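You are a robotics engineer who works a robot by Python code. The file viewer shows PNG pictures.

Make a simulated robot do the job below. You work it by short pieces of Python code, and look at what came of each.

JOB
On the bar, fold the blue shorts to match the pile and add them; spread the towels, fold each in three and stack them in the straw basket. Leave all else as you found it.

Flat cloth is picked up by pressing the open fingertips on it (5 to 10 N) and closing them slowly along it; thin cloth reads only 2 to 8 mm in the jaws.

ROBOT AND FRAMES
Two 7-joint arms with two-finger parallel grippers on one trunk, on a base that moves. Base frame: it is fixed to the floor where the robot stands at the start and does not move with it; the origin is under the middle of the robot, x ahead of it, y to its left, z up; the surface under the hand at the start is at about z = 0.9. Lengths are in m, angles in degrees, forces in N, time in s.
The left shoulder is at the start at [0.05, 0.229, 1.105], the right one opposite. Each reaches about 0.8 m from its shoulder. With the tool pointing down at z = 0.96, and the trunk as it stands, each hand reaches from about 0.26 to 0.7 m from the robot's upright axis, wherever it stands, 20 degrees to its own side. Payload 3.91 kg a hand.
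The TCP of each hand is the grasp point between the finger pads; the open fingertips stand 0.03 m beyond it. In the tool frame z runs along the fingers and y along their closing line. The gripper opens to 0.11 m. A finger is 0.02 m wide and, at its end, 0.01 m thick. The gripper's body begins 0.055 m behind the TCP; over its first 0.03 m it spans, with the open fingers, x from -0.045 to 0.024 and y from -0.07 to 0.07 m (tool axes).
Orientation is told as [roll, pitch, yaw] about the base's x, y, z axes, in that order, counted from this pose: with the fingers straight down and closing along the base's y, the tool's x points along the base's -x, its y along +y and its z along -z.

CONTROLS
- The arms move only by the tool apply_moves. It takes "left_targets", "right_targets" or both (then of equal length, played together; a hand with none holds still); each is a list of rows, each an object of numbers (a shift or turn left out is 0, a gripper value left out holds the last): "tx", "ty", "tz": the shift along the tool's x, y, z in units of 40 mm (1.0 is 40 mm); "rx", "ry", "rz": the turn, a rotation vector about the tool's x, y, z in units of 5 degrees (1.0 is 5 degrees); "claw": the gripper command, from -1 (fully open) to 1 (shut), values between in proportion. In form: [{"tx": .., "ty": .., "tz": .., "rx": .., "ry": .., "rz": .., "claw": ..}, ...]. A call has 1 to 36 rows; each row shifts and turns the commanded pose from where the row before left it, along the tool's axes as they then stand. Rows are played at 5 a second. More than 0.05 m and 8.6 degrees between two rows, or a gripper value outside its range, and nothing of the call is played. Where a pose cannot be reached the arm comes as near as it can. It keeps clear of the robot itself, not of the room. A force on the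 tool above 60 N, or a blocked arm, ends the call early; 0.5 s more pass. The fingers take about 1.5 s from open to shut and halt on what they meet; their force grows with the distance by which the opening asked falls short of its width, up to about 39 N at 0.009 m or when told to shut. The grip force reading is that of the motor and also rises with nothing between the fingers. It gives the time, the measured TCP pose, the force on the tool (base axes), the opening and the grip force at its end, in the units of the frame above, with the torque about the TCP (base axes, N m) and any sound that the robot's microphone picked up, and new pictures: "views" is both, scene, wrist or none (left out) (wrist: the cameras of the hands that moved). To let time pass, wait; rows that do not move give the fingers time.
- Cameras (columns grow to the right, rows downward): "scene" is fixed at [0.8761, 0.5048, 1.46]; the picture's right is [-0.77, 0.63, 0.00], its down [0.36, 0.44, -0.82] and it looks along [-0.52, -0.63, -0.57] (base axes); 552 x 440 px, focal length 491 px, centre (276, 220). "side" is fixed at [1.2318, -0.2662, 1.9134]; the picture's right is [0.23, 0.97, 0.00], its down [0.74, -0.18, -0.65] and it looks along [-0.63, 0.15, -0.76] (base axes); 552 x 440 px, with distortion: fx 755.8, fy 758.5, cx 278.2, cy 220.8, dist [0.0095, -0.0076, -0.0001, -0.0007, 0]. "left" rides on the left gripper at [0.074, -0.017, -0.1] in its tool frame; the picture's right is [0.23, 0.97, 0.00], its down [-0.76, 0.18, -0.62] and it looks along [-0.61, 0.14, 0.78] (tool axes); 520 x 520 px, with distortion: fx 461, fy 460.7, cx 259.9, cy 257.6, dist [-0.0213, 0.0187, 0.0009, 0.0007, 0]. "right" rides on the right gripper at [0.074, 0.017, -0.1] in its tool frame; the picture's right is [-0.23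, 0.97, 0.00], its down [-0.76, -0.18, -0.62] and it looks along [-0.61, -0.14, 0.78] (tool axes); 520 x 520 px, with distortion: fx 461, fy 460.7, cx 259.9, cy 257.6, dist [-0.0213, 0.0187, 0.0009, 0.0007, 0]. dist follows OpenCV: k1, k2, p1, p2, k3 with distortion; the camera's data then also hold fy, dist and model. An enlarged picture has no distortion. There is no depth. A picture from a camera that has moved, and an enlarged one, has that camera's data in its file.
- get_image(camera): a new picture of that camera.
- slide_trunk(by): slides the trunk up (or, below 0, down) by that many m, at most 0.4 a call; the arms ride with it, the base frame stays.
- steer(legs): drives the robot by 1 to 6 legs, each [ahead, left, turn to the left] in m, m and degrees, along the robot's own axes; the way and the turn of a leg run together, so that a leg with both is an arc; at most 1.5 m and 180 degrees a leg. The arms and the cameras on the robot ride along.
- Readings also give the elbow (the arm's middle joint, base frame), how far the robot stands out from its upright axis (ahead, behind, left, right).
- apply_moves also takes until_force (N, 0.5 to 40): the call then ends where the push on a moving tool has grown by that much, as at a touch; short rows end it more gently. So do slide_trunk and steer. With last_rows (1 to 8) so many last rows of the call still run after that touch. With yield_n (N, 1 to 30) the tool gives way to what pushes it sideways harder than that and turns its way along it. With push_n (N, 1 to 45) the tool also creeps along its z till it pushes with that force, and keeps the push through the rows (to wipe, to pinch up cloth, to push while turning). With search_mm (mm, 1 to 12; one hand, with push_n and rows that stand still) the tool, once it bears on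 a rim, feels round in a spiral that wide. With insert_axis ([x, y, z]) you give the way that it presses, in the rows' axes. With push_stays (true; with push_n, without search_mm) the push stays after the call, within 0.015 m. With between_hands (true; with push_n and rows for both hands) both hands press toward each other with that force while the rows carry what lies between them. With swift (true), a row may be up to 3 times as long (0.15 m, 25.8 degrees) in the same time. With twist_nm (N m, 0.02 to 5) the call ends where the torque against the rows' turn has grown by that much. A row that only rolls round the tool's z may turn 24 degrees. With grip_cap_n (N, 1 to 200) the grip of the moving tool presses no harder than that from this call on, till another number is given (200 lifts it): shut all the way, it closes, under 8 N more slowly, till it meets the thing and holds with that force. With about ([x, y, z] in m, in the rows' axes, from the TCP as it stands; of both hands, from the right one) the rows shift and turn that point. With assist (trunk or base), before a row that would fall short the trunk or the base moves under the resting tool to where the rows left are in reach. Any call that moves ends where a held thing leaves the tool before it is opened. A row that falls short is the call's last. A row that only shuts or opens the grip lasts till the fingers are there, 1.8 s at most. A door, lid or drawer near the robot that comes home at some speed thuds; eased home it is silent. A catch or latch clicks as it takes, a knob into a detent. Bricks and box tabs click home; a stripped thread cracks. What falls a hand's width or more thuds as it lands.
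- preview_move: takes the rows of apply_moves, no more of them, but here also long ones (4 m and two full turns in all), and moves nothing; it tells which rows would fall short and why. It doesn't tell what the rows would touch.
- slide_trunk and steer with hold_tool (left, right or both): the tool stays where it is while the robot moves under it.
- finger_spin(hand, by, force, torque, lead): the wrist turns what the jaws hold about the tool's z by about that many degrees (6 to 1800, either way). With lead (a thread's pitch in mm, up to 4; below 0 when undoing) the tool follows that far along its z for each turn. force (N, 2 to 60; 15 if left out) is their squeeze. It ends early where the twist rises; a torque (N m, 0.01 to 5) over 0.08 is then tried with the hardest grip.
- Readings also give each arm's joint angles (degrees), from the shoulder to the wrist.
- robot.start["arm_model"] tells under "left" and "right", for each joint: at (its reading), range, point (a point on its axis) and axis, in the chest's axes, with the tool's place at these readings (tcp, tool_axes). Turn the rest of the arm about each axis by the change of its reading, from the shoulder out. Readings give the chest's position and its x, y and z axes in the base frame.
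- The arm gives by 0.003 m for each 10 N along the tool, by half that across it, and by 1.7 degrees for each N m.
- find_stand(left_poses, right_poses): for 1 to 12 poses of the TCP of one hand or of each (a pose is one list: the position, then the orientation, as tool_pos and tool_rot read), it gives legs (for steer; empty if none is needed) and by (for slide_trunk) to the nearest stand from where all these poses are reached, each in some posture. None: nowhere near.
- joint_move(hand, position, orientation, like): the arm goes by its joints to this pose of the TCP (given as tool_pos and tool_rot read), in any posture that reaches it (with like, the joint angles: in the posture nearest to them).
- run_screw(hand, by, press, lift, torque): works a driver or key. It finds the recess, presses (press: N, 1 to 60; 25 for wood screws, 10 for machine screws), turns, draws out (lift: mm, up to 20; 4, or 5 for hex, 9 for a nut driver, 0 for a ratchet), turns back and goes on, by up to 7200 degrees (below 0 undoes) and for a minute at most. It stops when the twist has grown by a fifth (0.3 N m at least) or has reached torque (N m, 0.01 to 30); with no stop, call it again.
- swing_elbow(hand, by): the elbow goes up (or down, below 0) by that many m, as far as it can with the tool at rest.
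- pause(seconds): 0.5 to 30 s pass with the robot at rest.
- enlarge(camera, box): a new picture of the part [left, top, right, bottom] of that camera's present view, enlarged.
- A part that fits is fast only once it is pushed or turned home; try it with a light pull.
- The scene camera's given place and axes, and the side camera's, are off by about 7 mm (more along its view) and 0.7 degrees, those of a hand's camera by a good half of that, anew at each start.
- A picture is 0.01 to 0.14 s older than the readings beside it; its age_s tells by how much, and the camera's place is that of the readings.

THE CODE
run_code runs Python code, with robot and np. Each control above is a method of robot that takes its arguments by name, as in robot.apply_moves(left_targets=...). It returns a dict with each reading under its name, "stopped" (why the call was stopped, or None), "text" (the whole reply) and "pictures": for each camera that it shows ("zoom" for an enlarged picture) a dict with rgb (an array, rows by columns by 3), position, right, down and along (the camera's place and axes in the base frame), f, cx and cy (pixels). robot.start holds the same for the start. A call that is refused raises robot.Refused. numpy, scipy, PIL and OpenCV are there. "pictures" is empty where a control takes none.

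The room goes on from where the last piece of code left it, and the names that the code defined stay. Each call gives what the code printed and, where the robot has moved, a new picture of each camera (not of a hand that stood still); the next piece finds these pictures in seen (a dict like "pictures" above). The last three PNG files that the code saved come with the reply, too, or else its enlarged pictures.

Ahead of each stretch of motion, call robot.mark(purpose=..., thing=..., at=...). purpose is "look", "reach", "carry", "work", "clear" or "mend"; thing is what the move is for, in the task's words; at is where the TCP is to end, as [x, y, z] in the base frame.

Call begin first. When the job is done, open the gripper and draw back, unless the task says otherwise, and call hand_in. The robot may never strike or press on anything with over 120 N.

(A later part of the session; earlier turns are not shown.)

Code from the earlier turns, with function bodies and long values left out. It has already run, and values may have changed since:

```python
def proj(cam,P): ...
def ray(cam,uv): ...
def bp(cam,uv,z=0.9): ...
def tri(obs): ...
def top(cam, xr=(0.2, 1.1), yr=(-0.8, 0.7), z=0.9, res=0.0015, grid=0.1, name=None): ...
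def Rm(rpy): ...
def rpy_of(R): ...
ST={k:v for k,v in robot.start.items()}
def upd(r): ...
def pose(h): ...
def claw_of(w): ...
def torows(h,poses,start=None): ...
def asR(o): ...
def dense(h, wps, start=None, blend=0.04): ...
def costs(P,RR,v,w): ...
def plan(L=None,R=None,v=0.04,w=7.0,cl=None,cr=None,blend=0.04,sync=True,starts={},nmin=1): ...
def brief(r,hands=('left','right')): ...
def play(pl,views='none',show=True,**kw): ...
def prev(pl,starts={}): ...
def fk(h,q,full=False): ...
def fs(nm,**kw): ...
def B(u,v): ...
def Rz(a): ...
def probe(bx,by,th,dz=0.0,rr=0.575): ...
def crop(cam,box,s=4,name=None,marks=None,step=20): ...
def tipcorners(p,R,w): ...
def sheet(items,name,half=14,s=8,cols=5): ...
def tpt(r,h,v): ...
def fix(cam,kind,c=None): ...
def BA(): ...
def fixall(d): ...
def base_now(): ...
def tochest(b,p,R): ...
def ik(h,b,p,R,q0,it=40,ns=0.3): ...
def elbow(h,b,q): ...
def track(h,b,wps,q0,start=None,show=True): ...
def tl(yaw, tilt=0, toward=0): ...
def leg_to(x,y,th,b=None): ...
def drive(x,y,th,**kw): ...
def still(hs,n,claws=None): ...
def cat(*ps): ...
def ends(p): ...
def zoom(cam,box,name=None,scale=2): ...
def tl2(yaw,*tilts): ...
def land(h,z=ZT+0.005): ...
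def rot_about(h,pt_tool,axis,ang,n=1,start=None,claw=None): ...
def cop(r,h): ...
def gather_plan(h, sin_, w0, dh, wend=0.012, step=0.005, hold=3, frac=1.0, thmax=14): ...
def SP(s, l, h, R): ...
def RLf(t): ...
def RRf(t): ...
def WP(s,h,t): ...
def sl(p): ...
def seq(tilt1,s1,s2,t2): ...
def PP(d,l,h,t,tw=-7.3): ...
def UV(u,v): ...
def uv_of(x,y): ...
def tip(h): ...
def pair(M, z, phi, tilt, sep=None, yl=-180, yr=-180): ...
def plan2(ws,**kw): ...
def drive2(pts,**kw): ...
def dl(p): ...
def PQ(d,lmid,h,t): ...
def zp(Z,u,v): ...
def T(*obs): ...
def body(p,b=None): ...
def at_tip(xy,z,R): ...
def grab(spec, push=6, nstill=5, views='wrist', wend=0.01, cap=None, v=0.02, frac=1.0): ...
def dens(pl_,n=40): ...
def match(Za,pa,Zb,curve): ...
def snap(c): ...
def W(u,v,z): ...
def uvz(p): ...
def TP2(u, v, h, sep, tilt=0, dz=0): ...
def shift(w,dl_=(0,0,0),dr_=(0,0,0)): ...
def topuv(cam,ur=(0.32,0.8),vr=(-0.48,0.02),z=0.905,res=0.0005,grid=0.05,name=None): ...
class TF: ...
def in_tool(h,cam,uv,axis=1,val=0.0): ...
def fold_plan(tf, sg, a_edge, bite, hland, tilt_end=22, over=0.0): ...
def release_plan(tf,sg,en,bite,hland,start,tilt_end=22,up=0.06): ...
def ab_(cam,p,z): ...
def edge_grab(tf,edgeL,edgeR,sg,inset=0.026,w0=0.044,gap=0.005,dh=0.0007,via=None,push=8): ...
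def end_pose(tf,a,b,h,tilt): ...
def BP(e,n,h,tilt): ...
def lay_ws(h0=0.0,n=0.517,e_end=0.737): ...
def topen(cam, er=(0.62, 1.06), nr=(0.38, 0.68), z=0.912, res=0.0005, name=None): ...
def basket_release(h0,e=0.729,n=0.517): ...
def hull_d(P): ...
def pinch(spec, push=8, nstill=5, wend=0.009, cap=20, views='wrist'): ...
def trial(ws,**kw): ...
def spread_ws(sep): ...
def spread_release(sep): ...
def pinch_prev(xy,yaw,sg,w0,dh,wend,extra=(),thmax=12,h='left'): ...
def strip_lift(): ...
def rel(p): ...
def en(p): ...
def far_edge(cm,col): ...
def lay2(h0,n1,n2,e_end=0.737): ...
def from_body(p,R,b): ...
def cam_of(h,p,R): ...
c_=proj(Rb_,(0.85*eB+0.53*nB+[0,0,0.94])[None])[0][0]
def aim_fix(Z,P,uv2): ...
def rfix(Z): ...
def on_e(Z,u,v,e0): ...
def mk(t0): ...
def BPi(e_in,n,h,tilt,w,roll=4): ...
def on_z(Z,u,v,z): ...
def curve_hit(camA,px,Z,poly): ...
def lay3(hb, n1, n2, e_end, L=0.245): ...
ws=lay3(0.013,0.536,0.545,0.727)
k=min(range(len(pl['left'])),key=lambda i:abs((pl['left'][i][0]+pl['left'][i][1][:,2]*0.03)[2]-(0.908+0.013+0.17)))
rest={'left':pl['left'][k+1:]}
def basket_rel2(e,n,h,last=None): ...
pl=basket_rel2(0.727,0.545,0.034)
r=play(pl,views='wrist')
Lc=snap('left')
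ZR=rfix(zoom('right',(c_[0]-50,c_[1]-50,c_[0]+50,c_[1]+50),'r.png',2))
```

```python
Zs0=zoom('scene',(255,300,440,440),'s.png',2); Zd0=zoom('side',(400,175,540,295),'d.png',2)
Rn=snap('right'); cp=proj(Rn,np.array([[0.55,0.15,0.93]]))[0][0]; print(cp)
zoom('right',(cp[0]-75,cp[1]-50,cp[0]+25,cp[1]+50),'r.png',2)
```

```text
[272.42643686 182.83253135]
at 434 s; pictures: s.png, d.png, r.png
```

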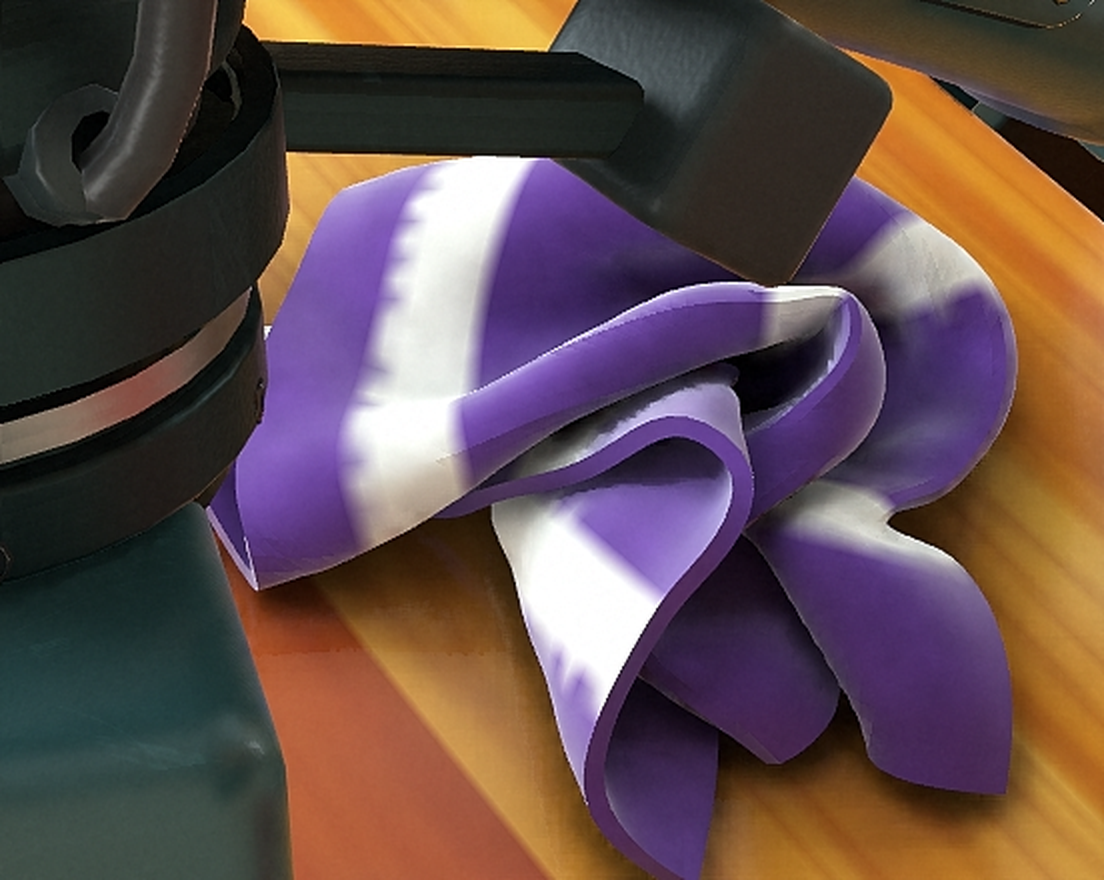

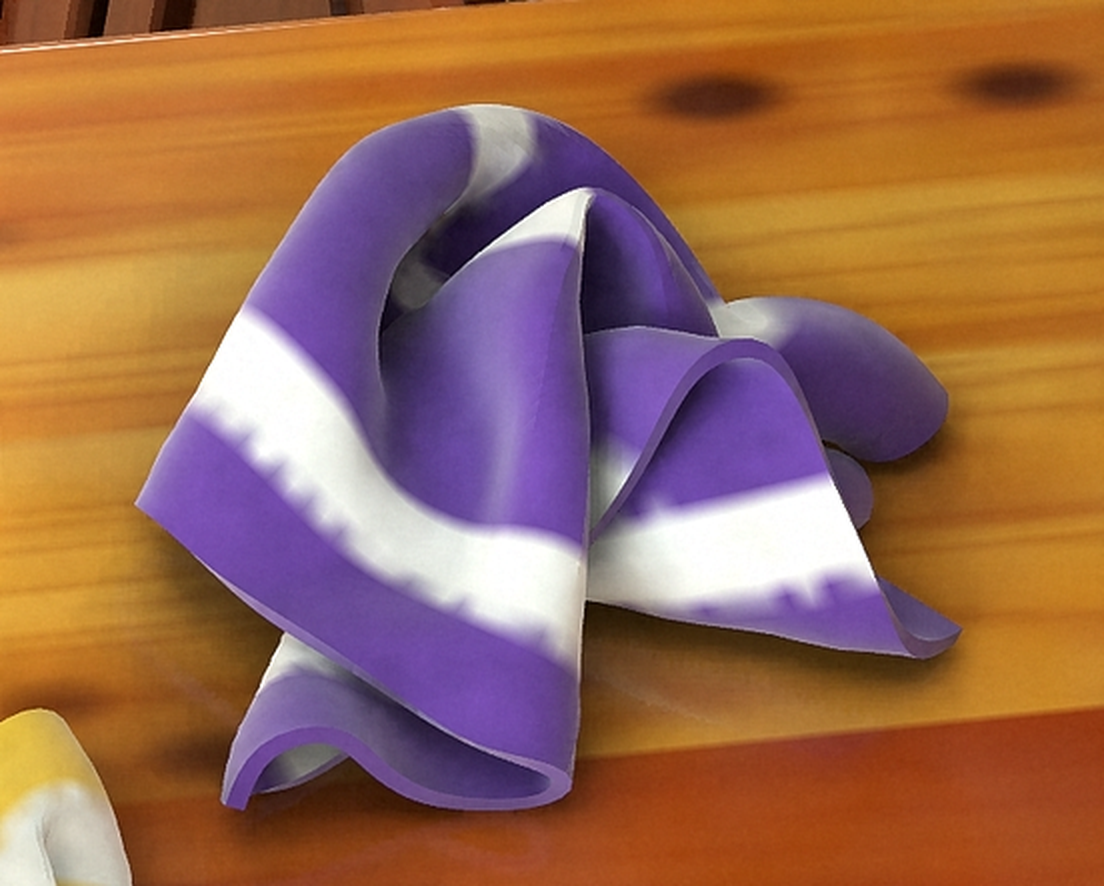

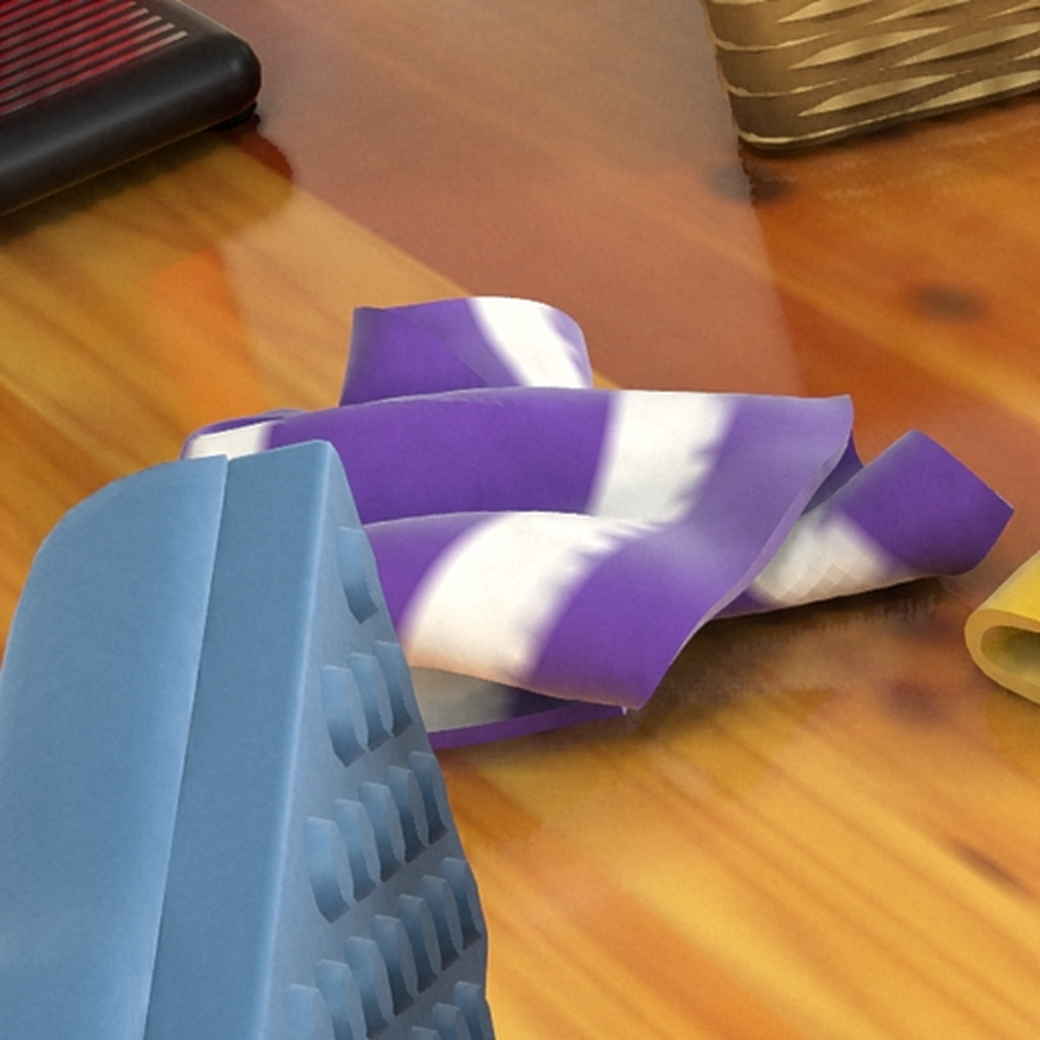

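```python
ZRp=rfix(zoom('right',(cp[0]-75,cp[1]-50,cp[0]+25,cp[1]+50)))
P={}
for nm,d_,s_,r_ in [('P1',(137,503),(343,190),(640,708)),('st a',(190,408),(432,165),(530,680)),('st b',(243,306),None,(408,665)),('hem fold',(570,785),(258,588),(848,397)),('P2',(222,803),None,(1012,510)),('ridge',(310,732),None,(915,432)),('P2 st',(268,680),None,(895,575))]:
    o=[zp(Zd0,*d_),zp(ZRp,*r_)]+([zp(Zs0,*s_)] if s_ else [])
    P[nm],e=T(*o); print(nm,P[nm],e)
for r_ in ((970,573),(720,618),(625,712),(432,745)): print('low edge',np.round(bp(*zp(ZRp,*r_),0.905),3))
I=top(Zd0,xr=(0.40,0.64),yr=(0.06,0.36),z=0.925,res=0.0003,grid=0.02,name='t.png')
```

```text
P1 [0.5085 0.1335 0.9152] 4.2
st a [0.4933 0.149  0.9255] 5.6
st b [0.4733 0.1703 0.9311] 5.5
hem fold [0.6066 0.2023 0.9174] 4.4
P2 [0.5947 0.1226 0.9204] 2.4
ridge [0.5895 0.1432 0.9346] 1.2
P2 st [0.5687 0.1402 0.9162] 9.0
low edge [0.589 0.131 0.905]
low edge [0.546 0.163 0.905]
low edge [0.511 0.148 0.905]
low edge [0.479 0.174 0.905]
at 434 s; pictures: t.png
```

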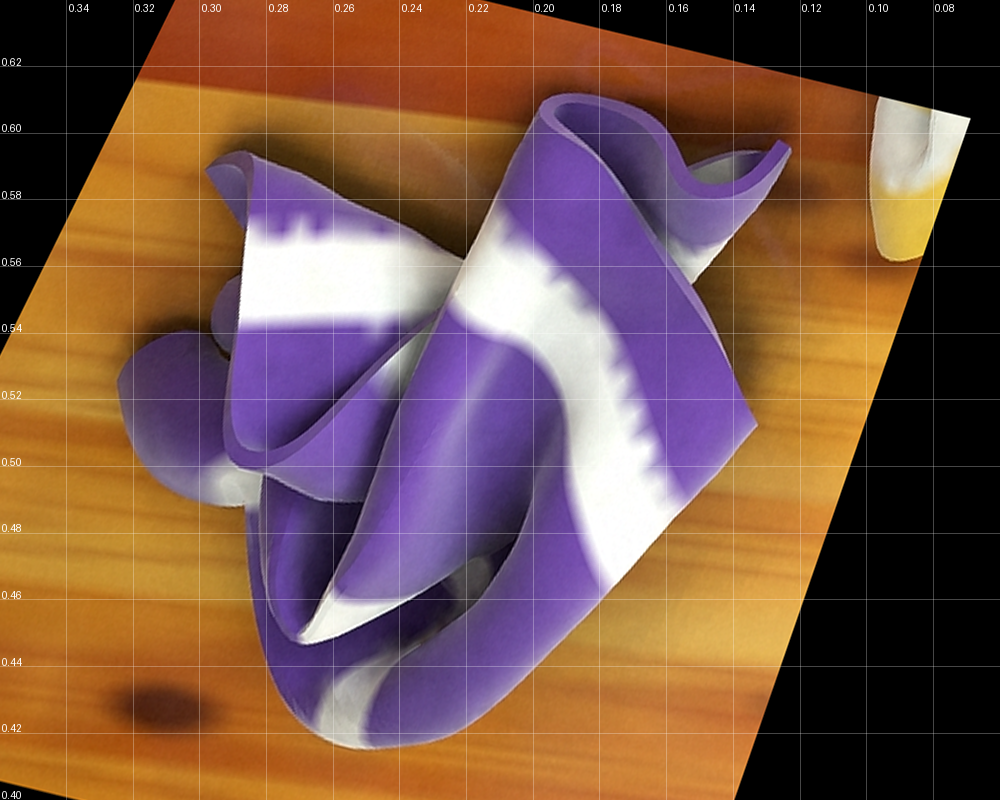

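```python
bF=(*UV(0.095,-0.22),-6.2,1.167); b=base_now()
def to_body(p,R,b): return (Rz(-b[2])@(np.array(p)-[b[0],b[1],0]),Rz(-b[2])@R)
HV=at_tip((0.53,0.115),1.10,tl2(65)); hb_=to_body(*HV,bF); HVk=from_body(*hb_,b); print(hb_[0],HVk[0],rpy_of(HVk[1]))
q,e,a=ik('left',b,HVk[0],HVk[1],np.array([130,65,-100,100,95,-90,80.]),it=60); print(np.round(q),e,a)
q0=np.array(ST['left_joint angles'])
for s in np.linspace(0,1,9):
    qq=q0+(q-q0)*s; P_,RT=fk('left',qq); print(np.round(Rz(b[2])@(P_+RT[:,2]*0.03)+[b[0],b[1],b[3]],3),np.round(elbow('left',b,qq),2))
```

```text
[0.41947442 0.39157732 1.13      ] [0.67381479 0.01520827 1.13      ] [ 0.   0.  28.7]
[ 127.   69. -108.   98.  105. -105.  100.] 2.1878126519537925e-08 6.044482854741761e-06
[0.803 0.394 1.128] [0.51 0.37 1.17]
[0.806 0.352 1.098] [0.51 0.36 1.16]
[0.807 0.294 1.073] [0.52 0.36 1.14]
[0.802 0.225 1.057] [0.53 0.34 1.14]
[0.788 0.154 1.055] [0.54 0.32 1.14]
[0.765 0.091 1.062] [0.56 0.31 1.15]
[0.735 0.044 1.075] [0.57 0.29 1.17]
[0.703 0.019 1.088] [0.57 0.28 1.2 ]
[0.674 0.015 1.1  ] [0.56 0.28 1.24]
at 434 s; pictures: none, as the robot has not moved
```

```python
robot.mark(purpose='reach',thing='purple towel',at=[0.55,0.15,0.94])
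r=upd(robot.joint_move(hand='left',position=[float(v) for v in HVk[0]],orientation=[float(v) for v in rpy_of(HVk[1])],like=[float(v) for v in q])); brief(r,('left',))
assert not r['stopped']
r=drive2([(*UV(0.085,-0.10),-40),(*UV(0.095,-0.22),-6.2)])
Lc=snap('left'); crop(Lc,(0,0,520,400),2,'l.png'); Zs0=zoom('scene',(255,300,440,440),'s.png',2)
```

```text
t=439.7 stopped=None
 left p=[0.6737, 0.0154, 1.1306] r=[-0.1, 0.1, 28.8] F=[-0.3, -0.4, 0.0] w=0.0262 g=0.1 j=[122, 70, -102, 98, 104, -107, 100]
 base [0.1, 0.0099, -42.5] chest [0.1013, 0.0061, 1.1675]
  > stops so far: 2, the hardest at 105 N
legs [[0.0584, -0.1064, 2.5], [0.0451, -0.1136, 33.8]] took 3.4
t=443.1 stopped=None
 left p=[0.5306, 0.113, 1.1304] r=[0.0, 0.1, 64.9] F=[0.2, -0.4, 0.4] w=0.0262 g=0.1 j=[122, 70, -102, 98, 104, -107, 100]
 right p=[0.4493, -0.6346, 1.2897] r=[-176.2, 87.1, 95.4] F=[1.6, 1.2, -0.9] w=0.0218 g=0.2 j=[118, 73, -107, 72, 10, 99, -77]
 base [0.0739, -0.2334, -6.2] chest [0.0742, -0.2323, 1.1673]
  > stops so far: 2, the hardest at 105 N
 uv [ 0.099 -0.224]
at 443 s; pictures: scene, right, left, side, l.png, s.png
```

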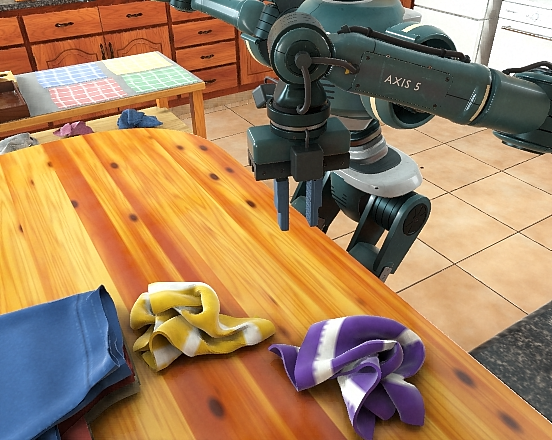

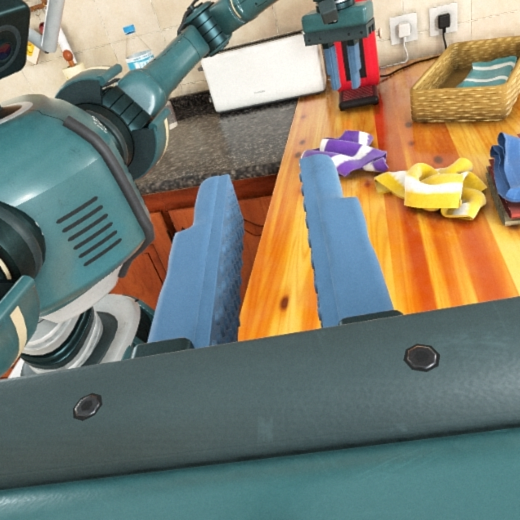

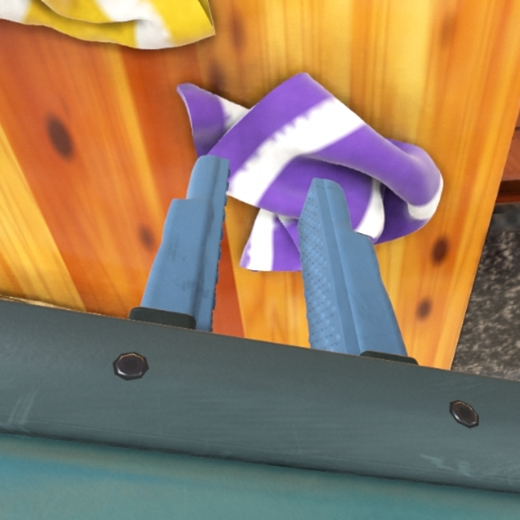

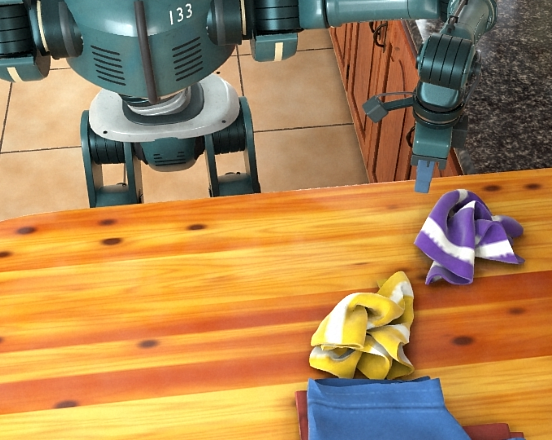

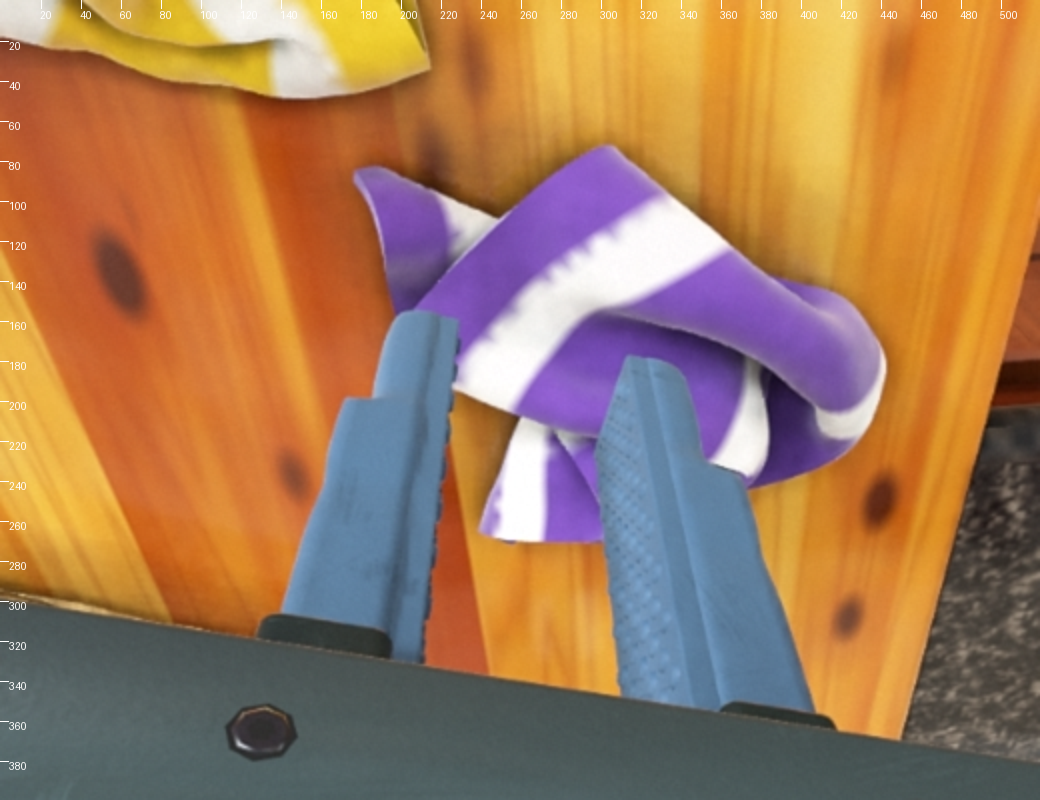

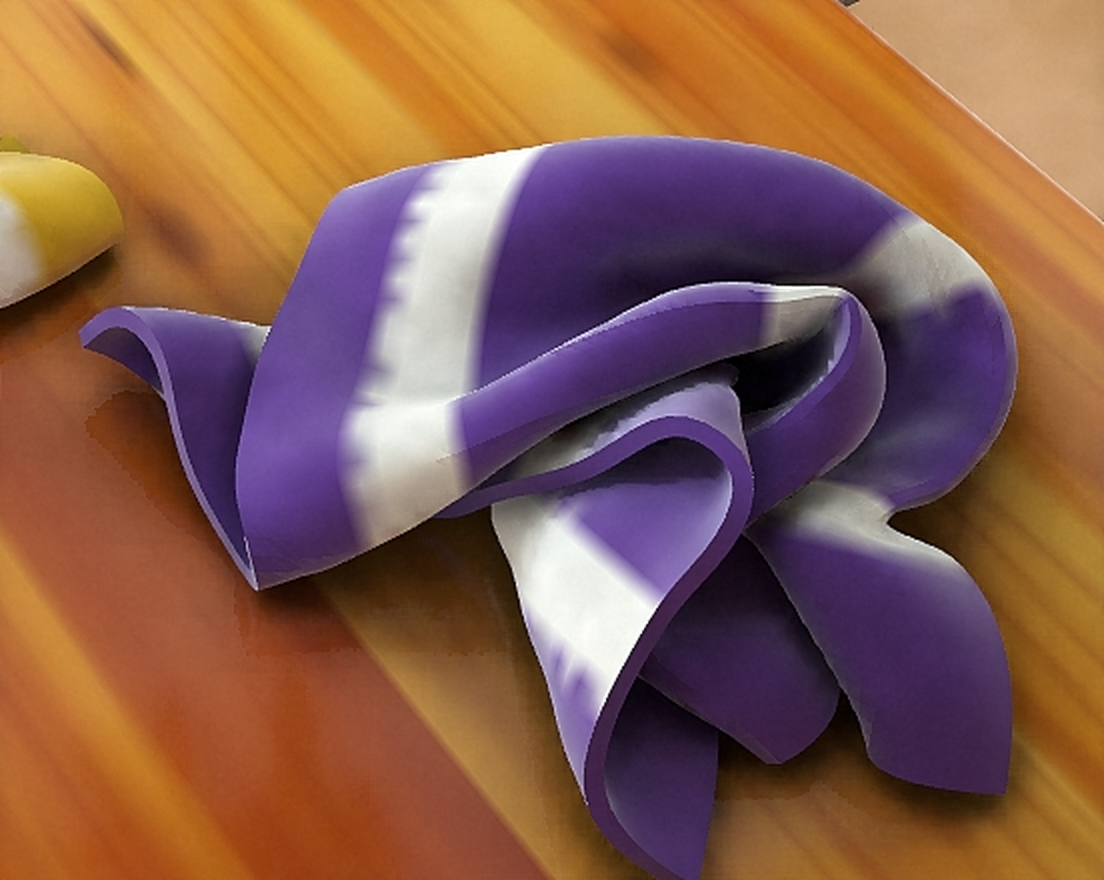

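```python
ZLp=zoom('left',(160,40,360,200),'l.png',2); ZRq=rfix(zoom('right',(325,120,395,190),'r.png',2)); Zd1=zoom('side',(405,215,485,295),'d.png',2)
```

```text
at 443 s; pictures: l.png, r.png, d.png
```

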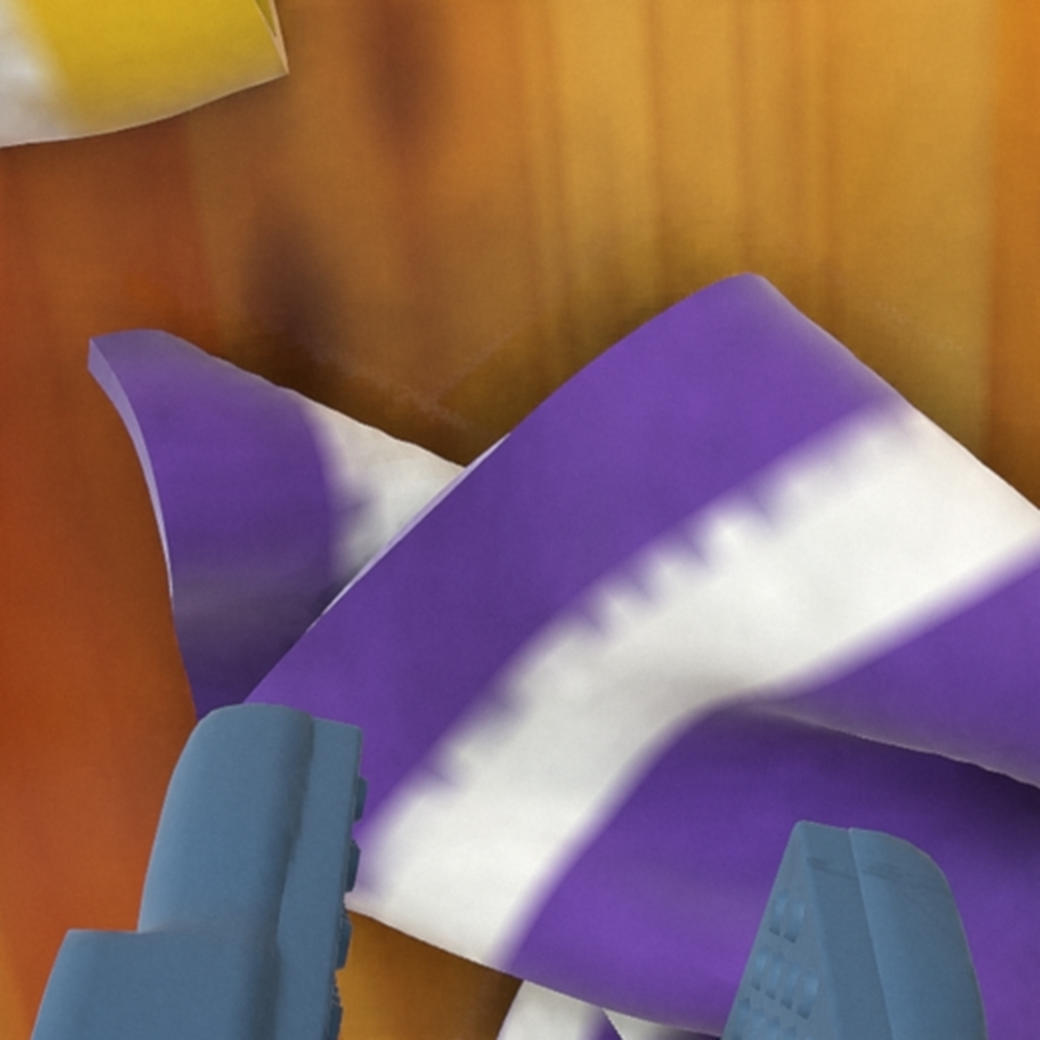

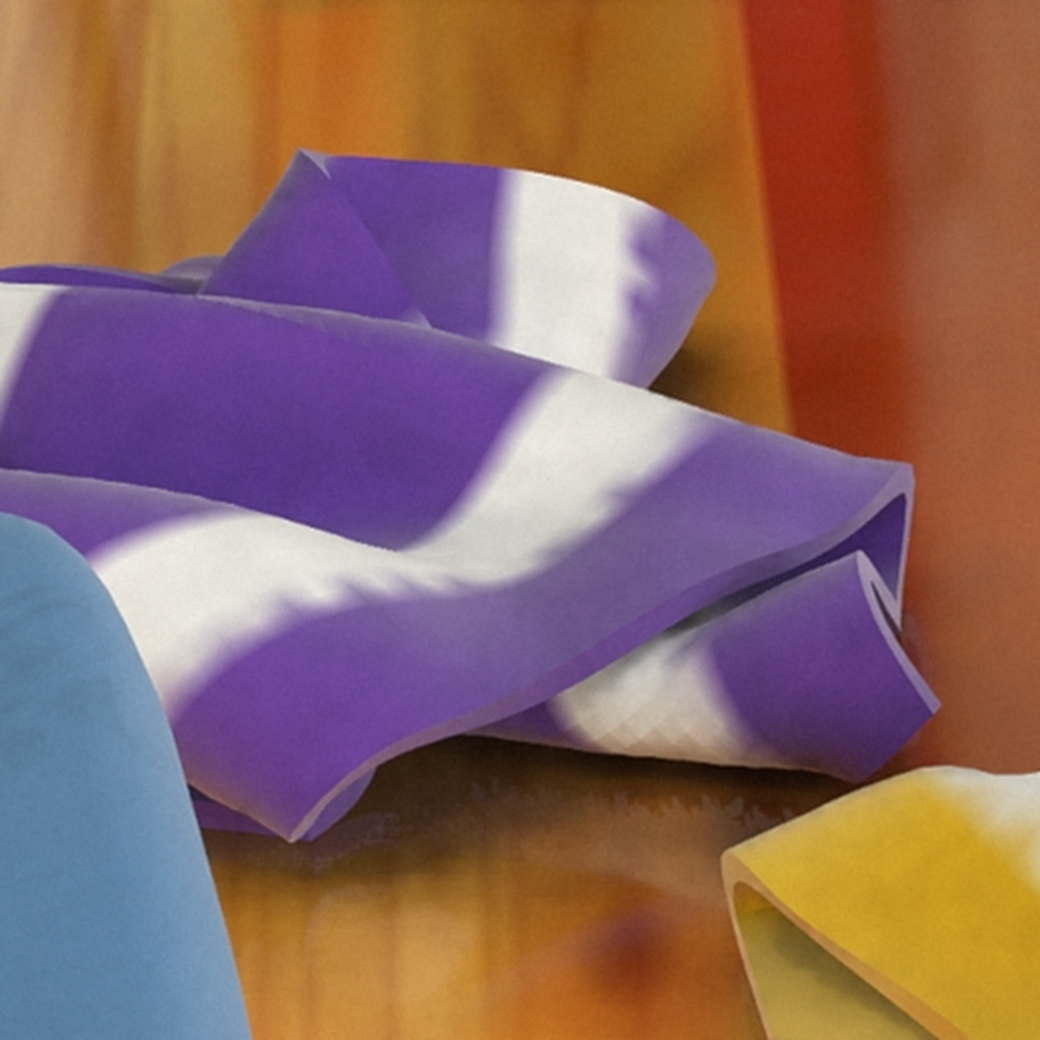

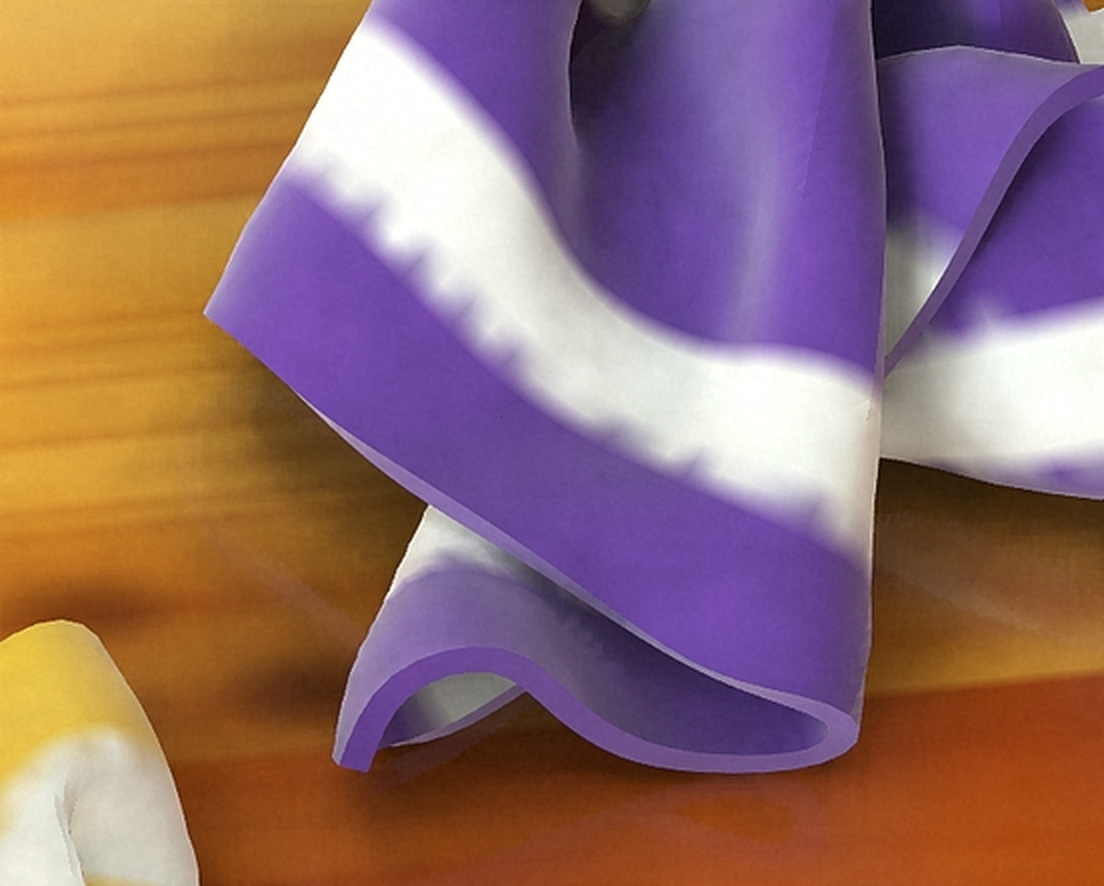

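```python
print('corner',T(zp(ZLp,90,350),zp(Zd1,350,768),zp(Zs0,82,338)),T(zp(ZLp,90,350),zp(Zd1,350,768)))
def curve3(ZA,ptsA,ZB,polyB):
    poly=np.array(polyB,float); s=np.linspace(0,len(poly)-1,120); Pp=np.stack([np.interp(s,np.arange(len(poly)),poly[:,k]) for k in(0,1)],-1); out=[]
    for a_ in ptsA:
        best=min(((T(zp(ZA,*a_),zp(ZB,*q))[1],i) for i,q in enumerate(Pp))); out.append(T(zp(ZA,*a_),zp(ZB,*Pp[best[1]]))[0]); print(a_,out[-1],best[0],np.round(Pp[best[1]]))
    return np.array(out)
hemS=[(82,338),(105,318),(130,314),(155,345),(170,395),(185,455),(220,530),(255,582)]
hem=curve3(Zd1,[(365,715),(410,672),(470,657),(530,680),(590,735),(690,762),(800,757)],Zs0,hemS)
upS=[(255,580),(240,520),(240,440),(270,330),(320,230),(343,190)]
up=curve3(Zd1,[(800,700),(700,665),(600,610),(500,545),(400,480),(300,400)],Zs0,upS)
print('side edge',np.round(bp(*zp(Zd1,385,745),0.905),4),np.round(bp(*zp(Zd1,525,690),0.905),4),T(zp(ZLp,163,330),zp(ZRq,858,780)))
I=top(ZLp,xr=(0.52,0.64),yr=(0.09,0.23),z=0.925,res=0.00015,grid=0.01,name='t.png')
```

```text
corner (array([0.5916, 0.127 , 0.9163]), np.float64(1.0)) (array([0.5917, 0.127 , 0.9163]), np.float64(1.0))
(365, 715) [0.5877 0.1307 0.9234] 0.0 [104. 319.]
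(410, 672) [0.5862 0.1372 0.9297] 0.0 [126. 315.]
(470, 657) [0.5876 0.1454 0.9327] 0.0 [143. 330.]
(530, 680) [0.6023 0.1466 0.9461] 0.1 [ 96. 326.]
(590, 735) [0.5921 0.1656 0.9129] 0.0 [184. 451.]
(690, 762) [0.5957 0.1809 0.9062] 0.1 [216. 521.]
(800, 757) [0.5993 0.1965 0.9071] 0.0 [249. 573.]
(800, 700) [0.5994 0.1936 0.9221] 0.1 [241. 522.]
(700, 665) [0.5897 0.182  0.9219] 0.1 [240. 466.]
(600, 610) [0.5775 0.1712 0.9227] 0.0 [249. 406.]
(500, 545) [0.5635 0.161  0.9235] 0.1 [266. 346.]
(400, 480) [0.5476 0.1515 0.9225] 0.2 [290. 290.]
(300, 400) [0.5303 0.1424 0.9222] 0.3 [317. 235.]
side edge [0.5816 0.139  0.905 ] [0.5771 0.1627 0.905 ] (array([0.584 , 0.1271, 0.9107]), np.float64(1.4))
at 443 s; pictures: t.png
```

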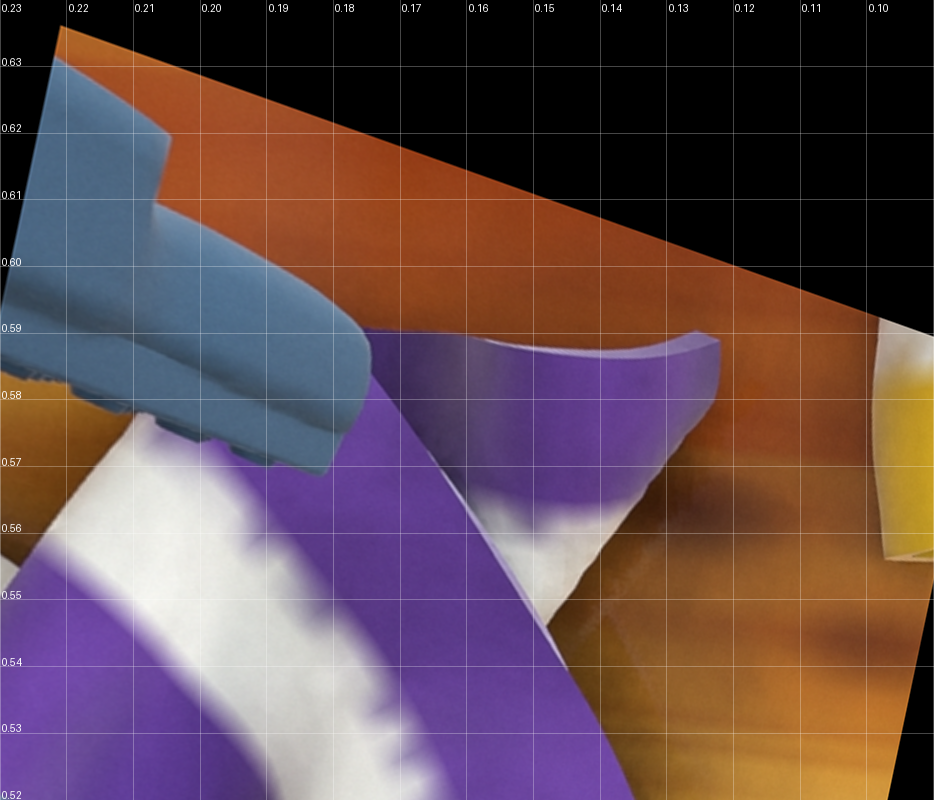

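```python
yawP=-185; cP=np.array([0.581,0.140,0])
ws=[at_tip((0.55,0.125),1.06,tl2(-20)),at_tip((0.57,0.135),1.02,tl2(-105)),at_tip(cP,0.975,tl2(yawP))]
wr=[from_body(np.array([0.42,-0.34,1.27]),tl2(-82,(88,98)),base_now())]
pl=plan(L=ws,v=0.03,w=8.2,cl=claw_of(0.040),blend=0.01); r=prev(pl); assert 'short' not in r['text']
robot.mark(purpose='reach',thing='purple towel',at=[0.581,0.145,0.942])
r=play(pl,views='wrist')
Lc=snap('left'); crop(Lc,(100,0,460,300),3,'l.png',marks=proj(Lc,land('left',0.92))[0])
```

```text
32 rows: every row is in reach
t=450.0 stopped=None
 left p=[0.5808, 0.14, 1.0061] r=[-0.1, 0.1, 175.2] F=[0.2, -0.4, 0.3] w=0.0403 g=0.0 j=[102, 70, -100, 90, 94, -91, -158]
 base [0.074, -0.2337, -6.2] chest [0.0742, -0.2325, 1.1675]
  > left joints allow a turn about the tool's z of: [10.0, -330.0]
  > stops so far: 2, the hardest at 105 N
at 450 s; pictures: scene, left, side, l.png
```

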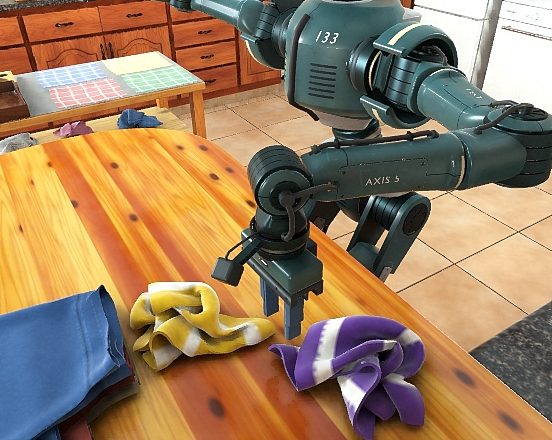

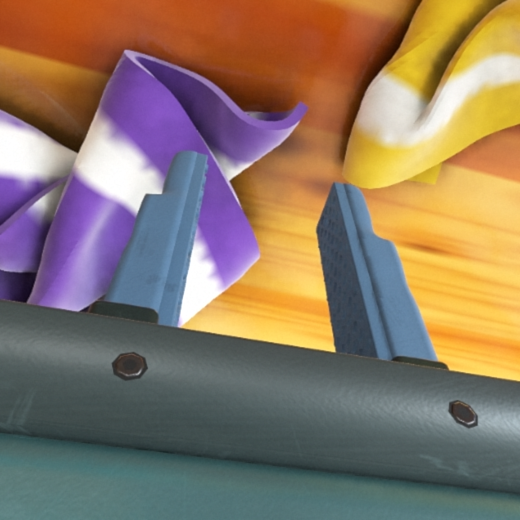

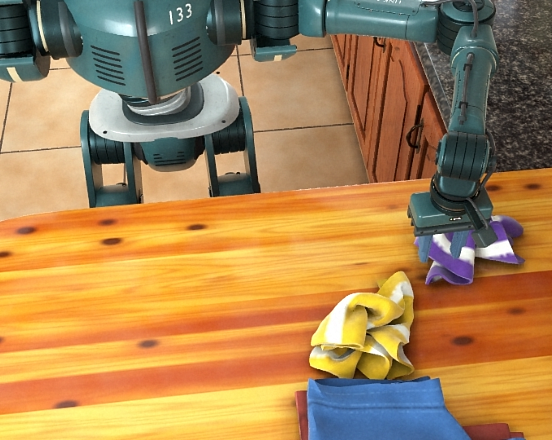

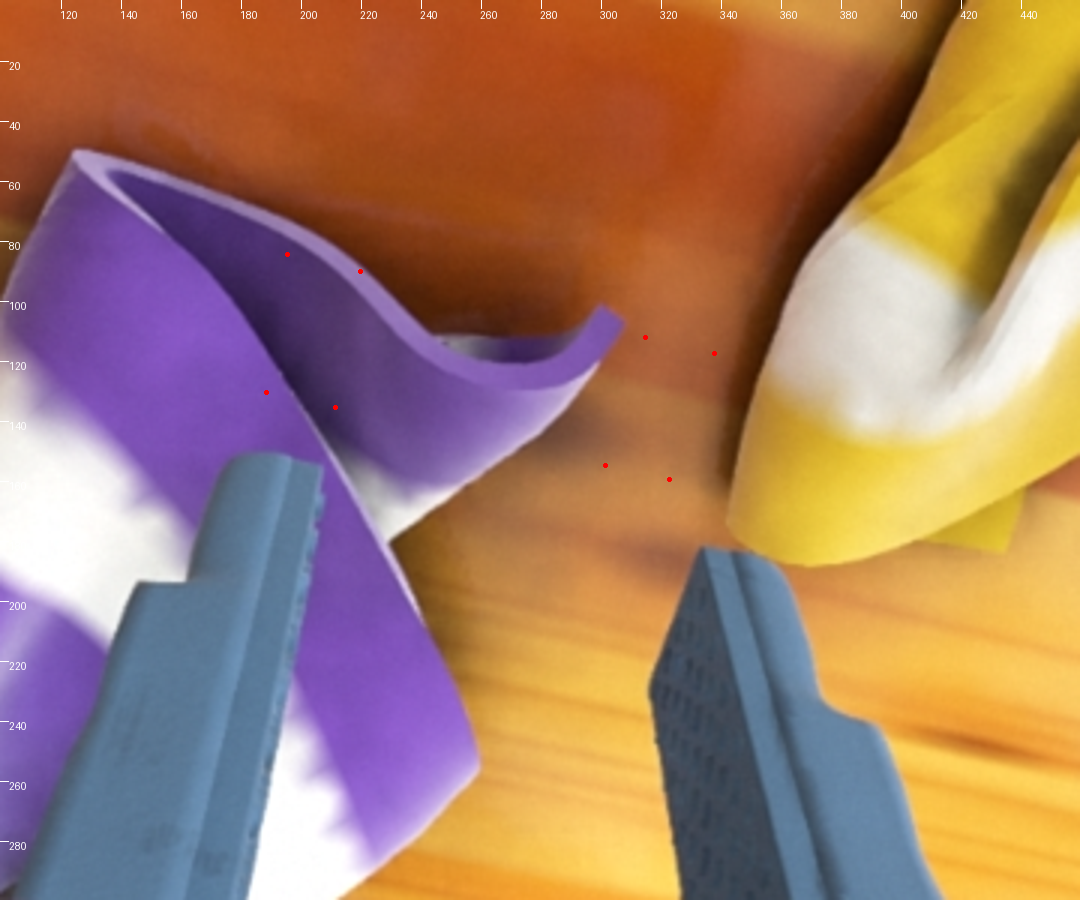

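```python
Rg=tl2(yawP); c0=np.array([0.5795,0.138,0])
r=play(plan(L=[at_tip(c0,0.94,Rg)],v=0.016,cl=claw_of(0.044)),show=False); assert not r['stopped']
r=play(plan(L=[at_tip(c0,0.9105,Rg)],v=0.006),until_force=6)
rows=[(*at_tip(c0+np.array([0,0.0095*s,0]),0.9105,Rg),claw_of(0.044-0.035*s)) for s in np.linspace(0,1,7)[1:]]
rows+=[(rows[-1][0],Rg,1.0)]*3
r=play({'left':rows},views='wrist',grip_cap_n=20)
zoom('left',(130,20,400,290),'l.png',2); zoom('side',(405,215,485,295),'d.png',2)
```

```text
t=453.0 stopped=None
 left p=[0.5801, 0.1379, 0.9423] r=[-0.2, 0.0, 175.3] F=[-0.5, -0.5, 3.3] w=0.0442 g=0.2 j=[96, 69, -104, 91, 92, -82, -157]
 base [0.074, -0.2337, -6.2] chest [0.0739, -0.2326, 1.1673]
  > left joints allow a turn about the tool's z of: [10.0, -330.0]
  > stops so far: 2, the hardest at 105 N
t=455.2 stopped=None
 left p=[0.58, 0.1479, 0.9419] r=[0.0, -0.2, 174.9] F=[-0.4, 0.5, 5.4] w=0.0112 g=18.2 j=[96, 70, -104, 90, 92, -82, -160]
 base [0.074, -0.2337, -6.2] chest [0.0738, -0.2327, 1.1673]
  > left joints allow a turn about the tool's z of: [10.0, -330.0]
  > stops so far: 2, the hardest at 105 N
at 455 s; pictures: scene, left, side, l.png, d.png
```

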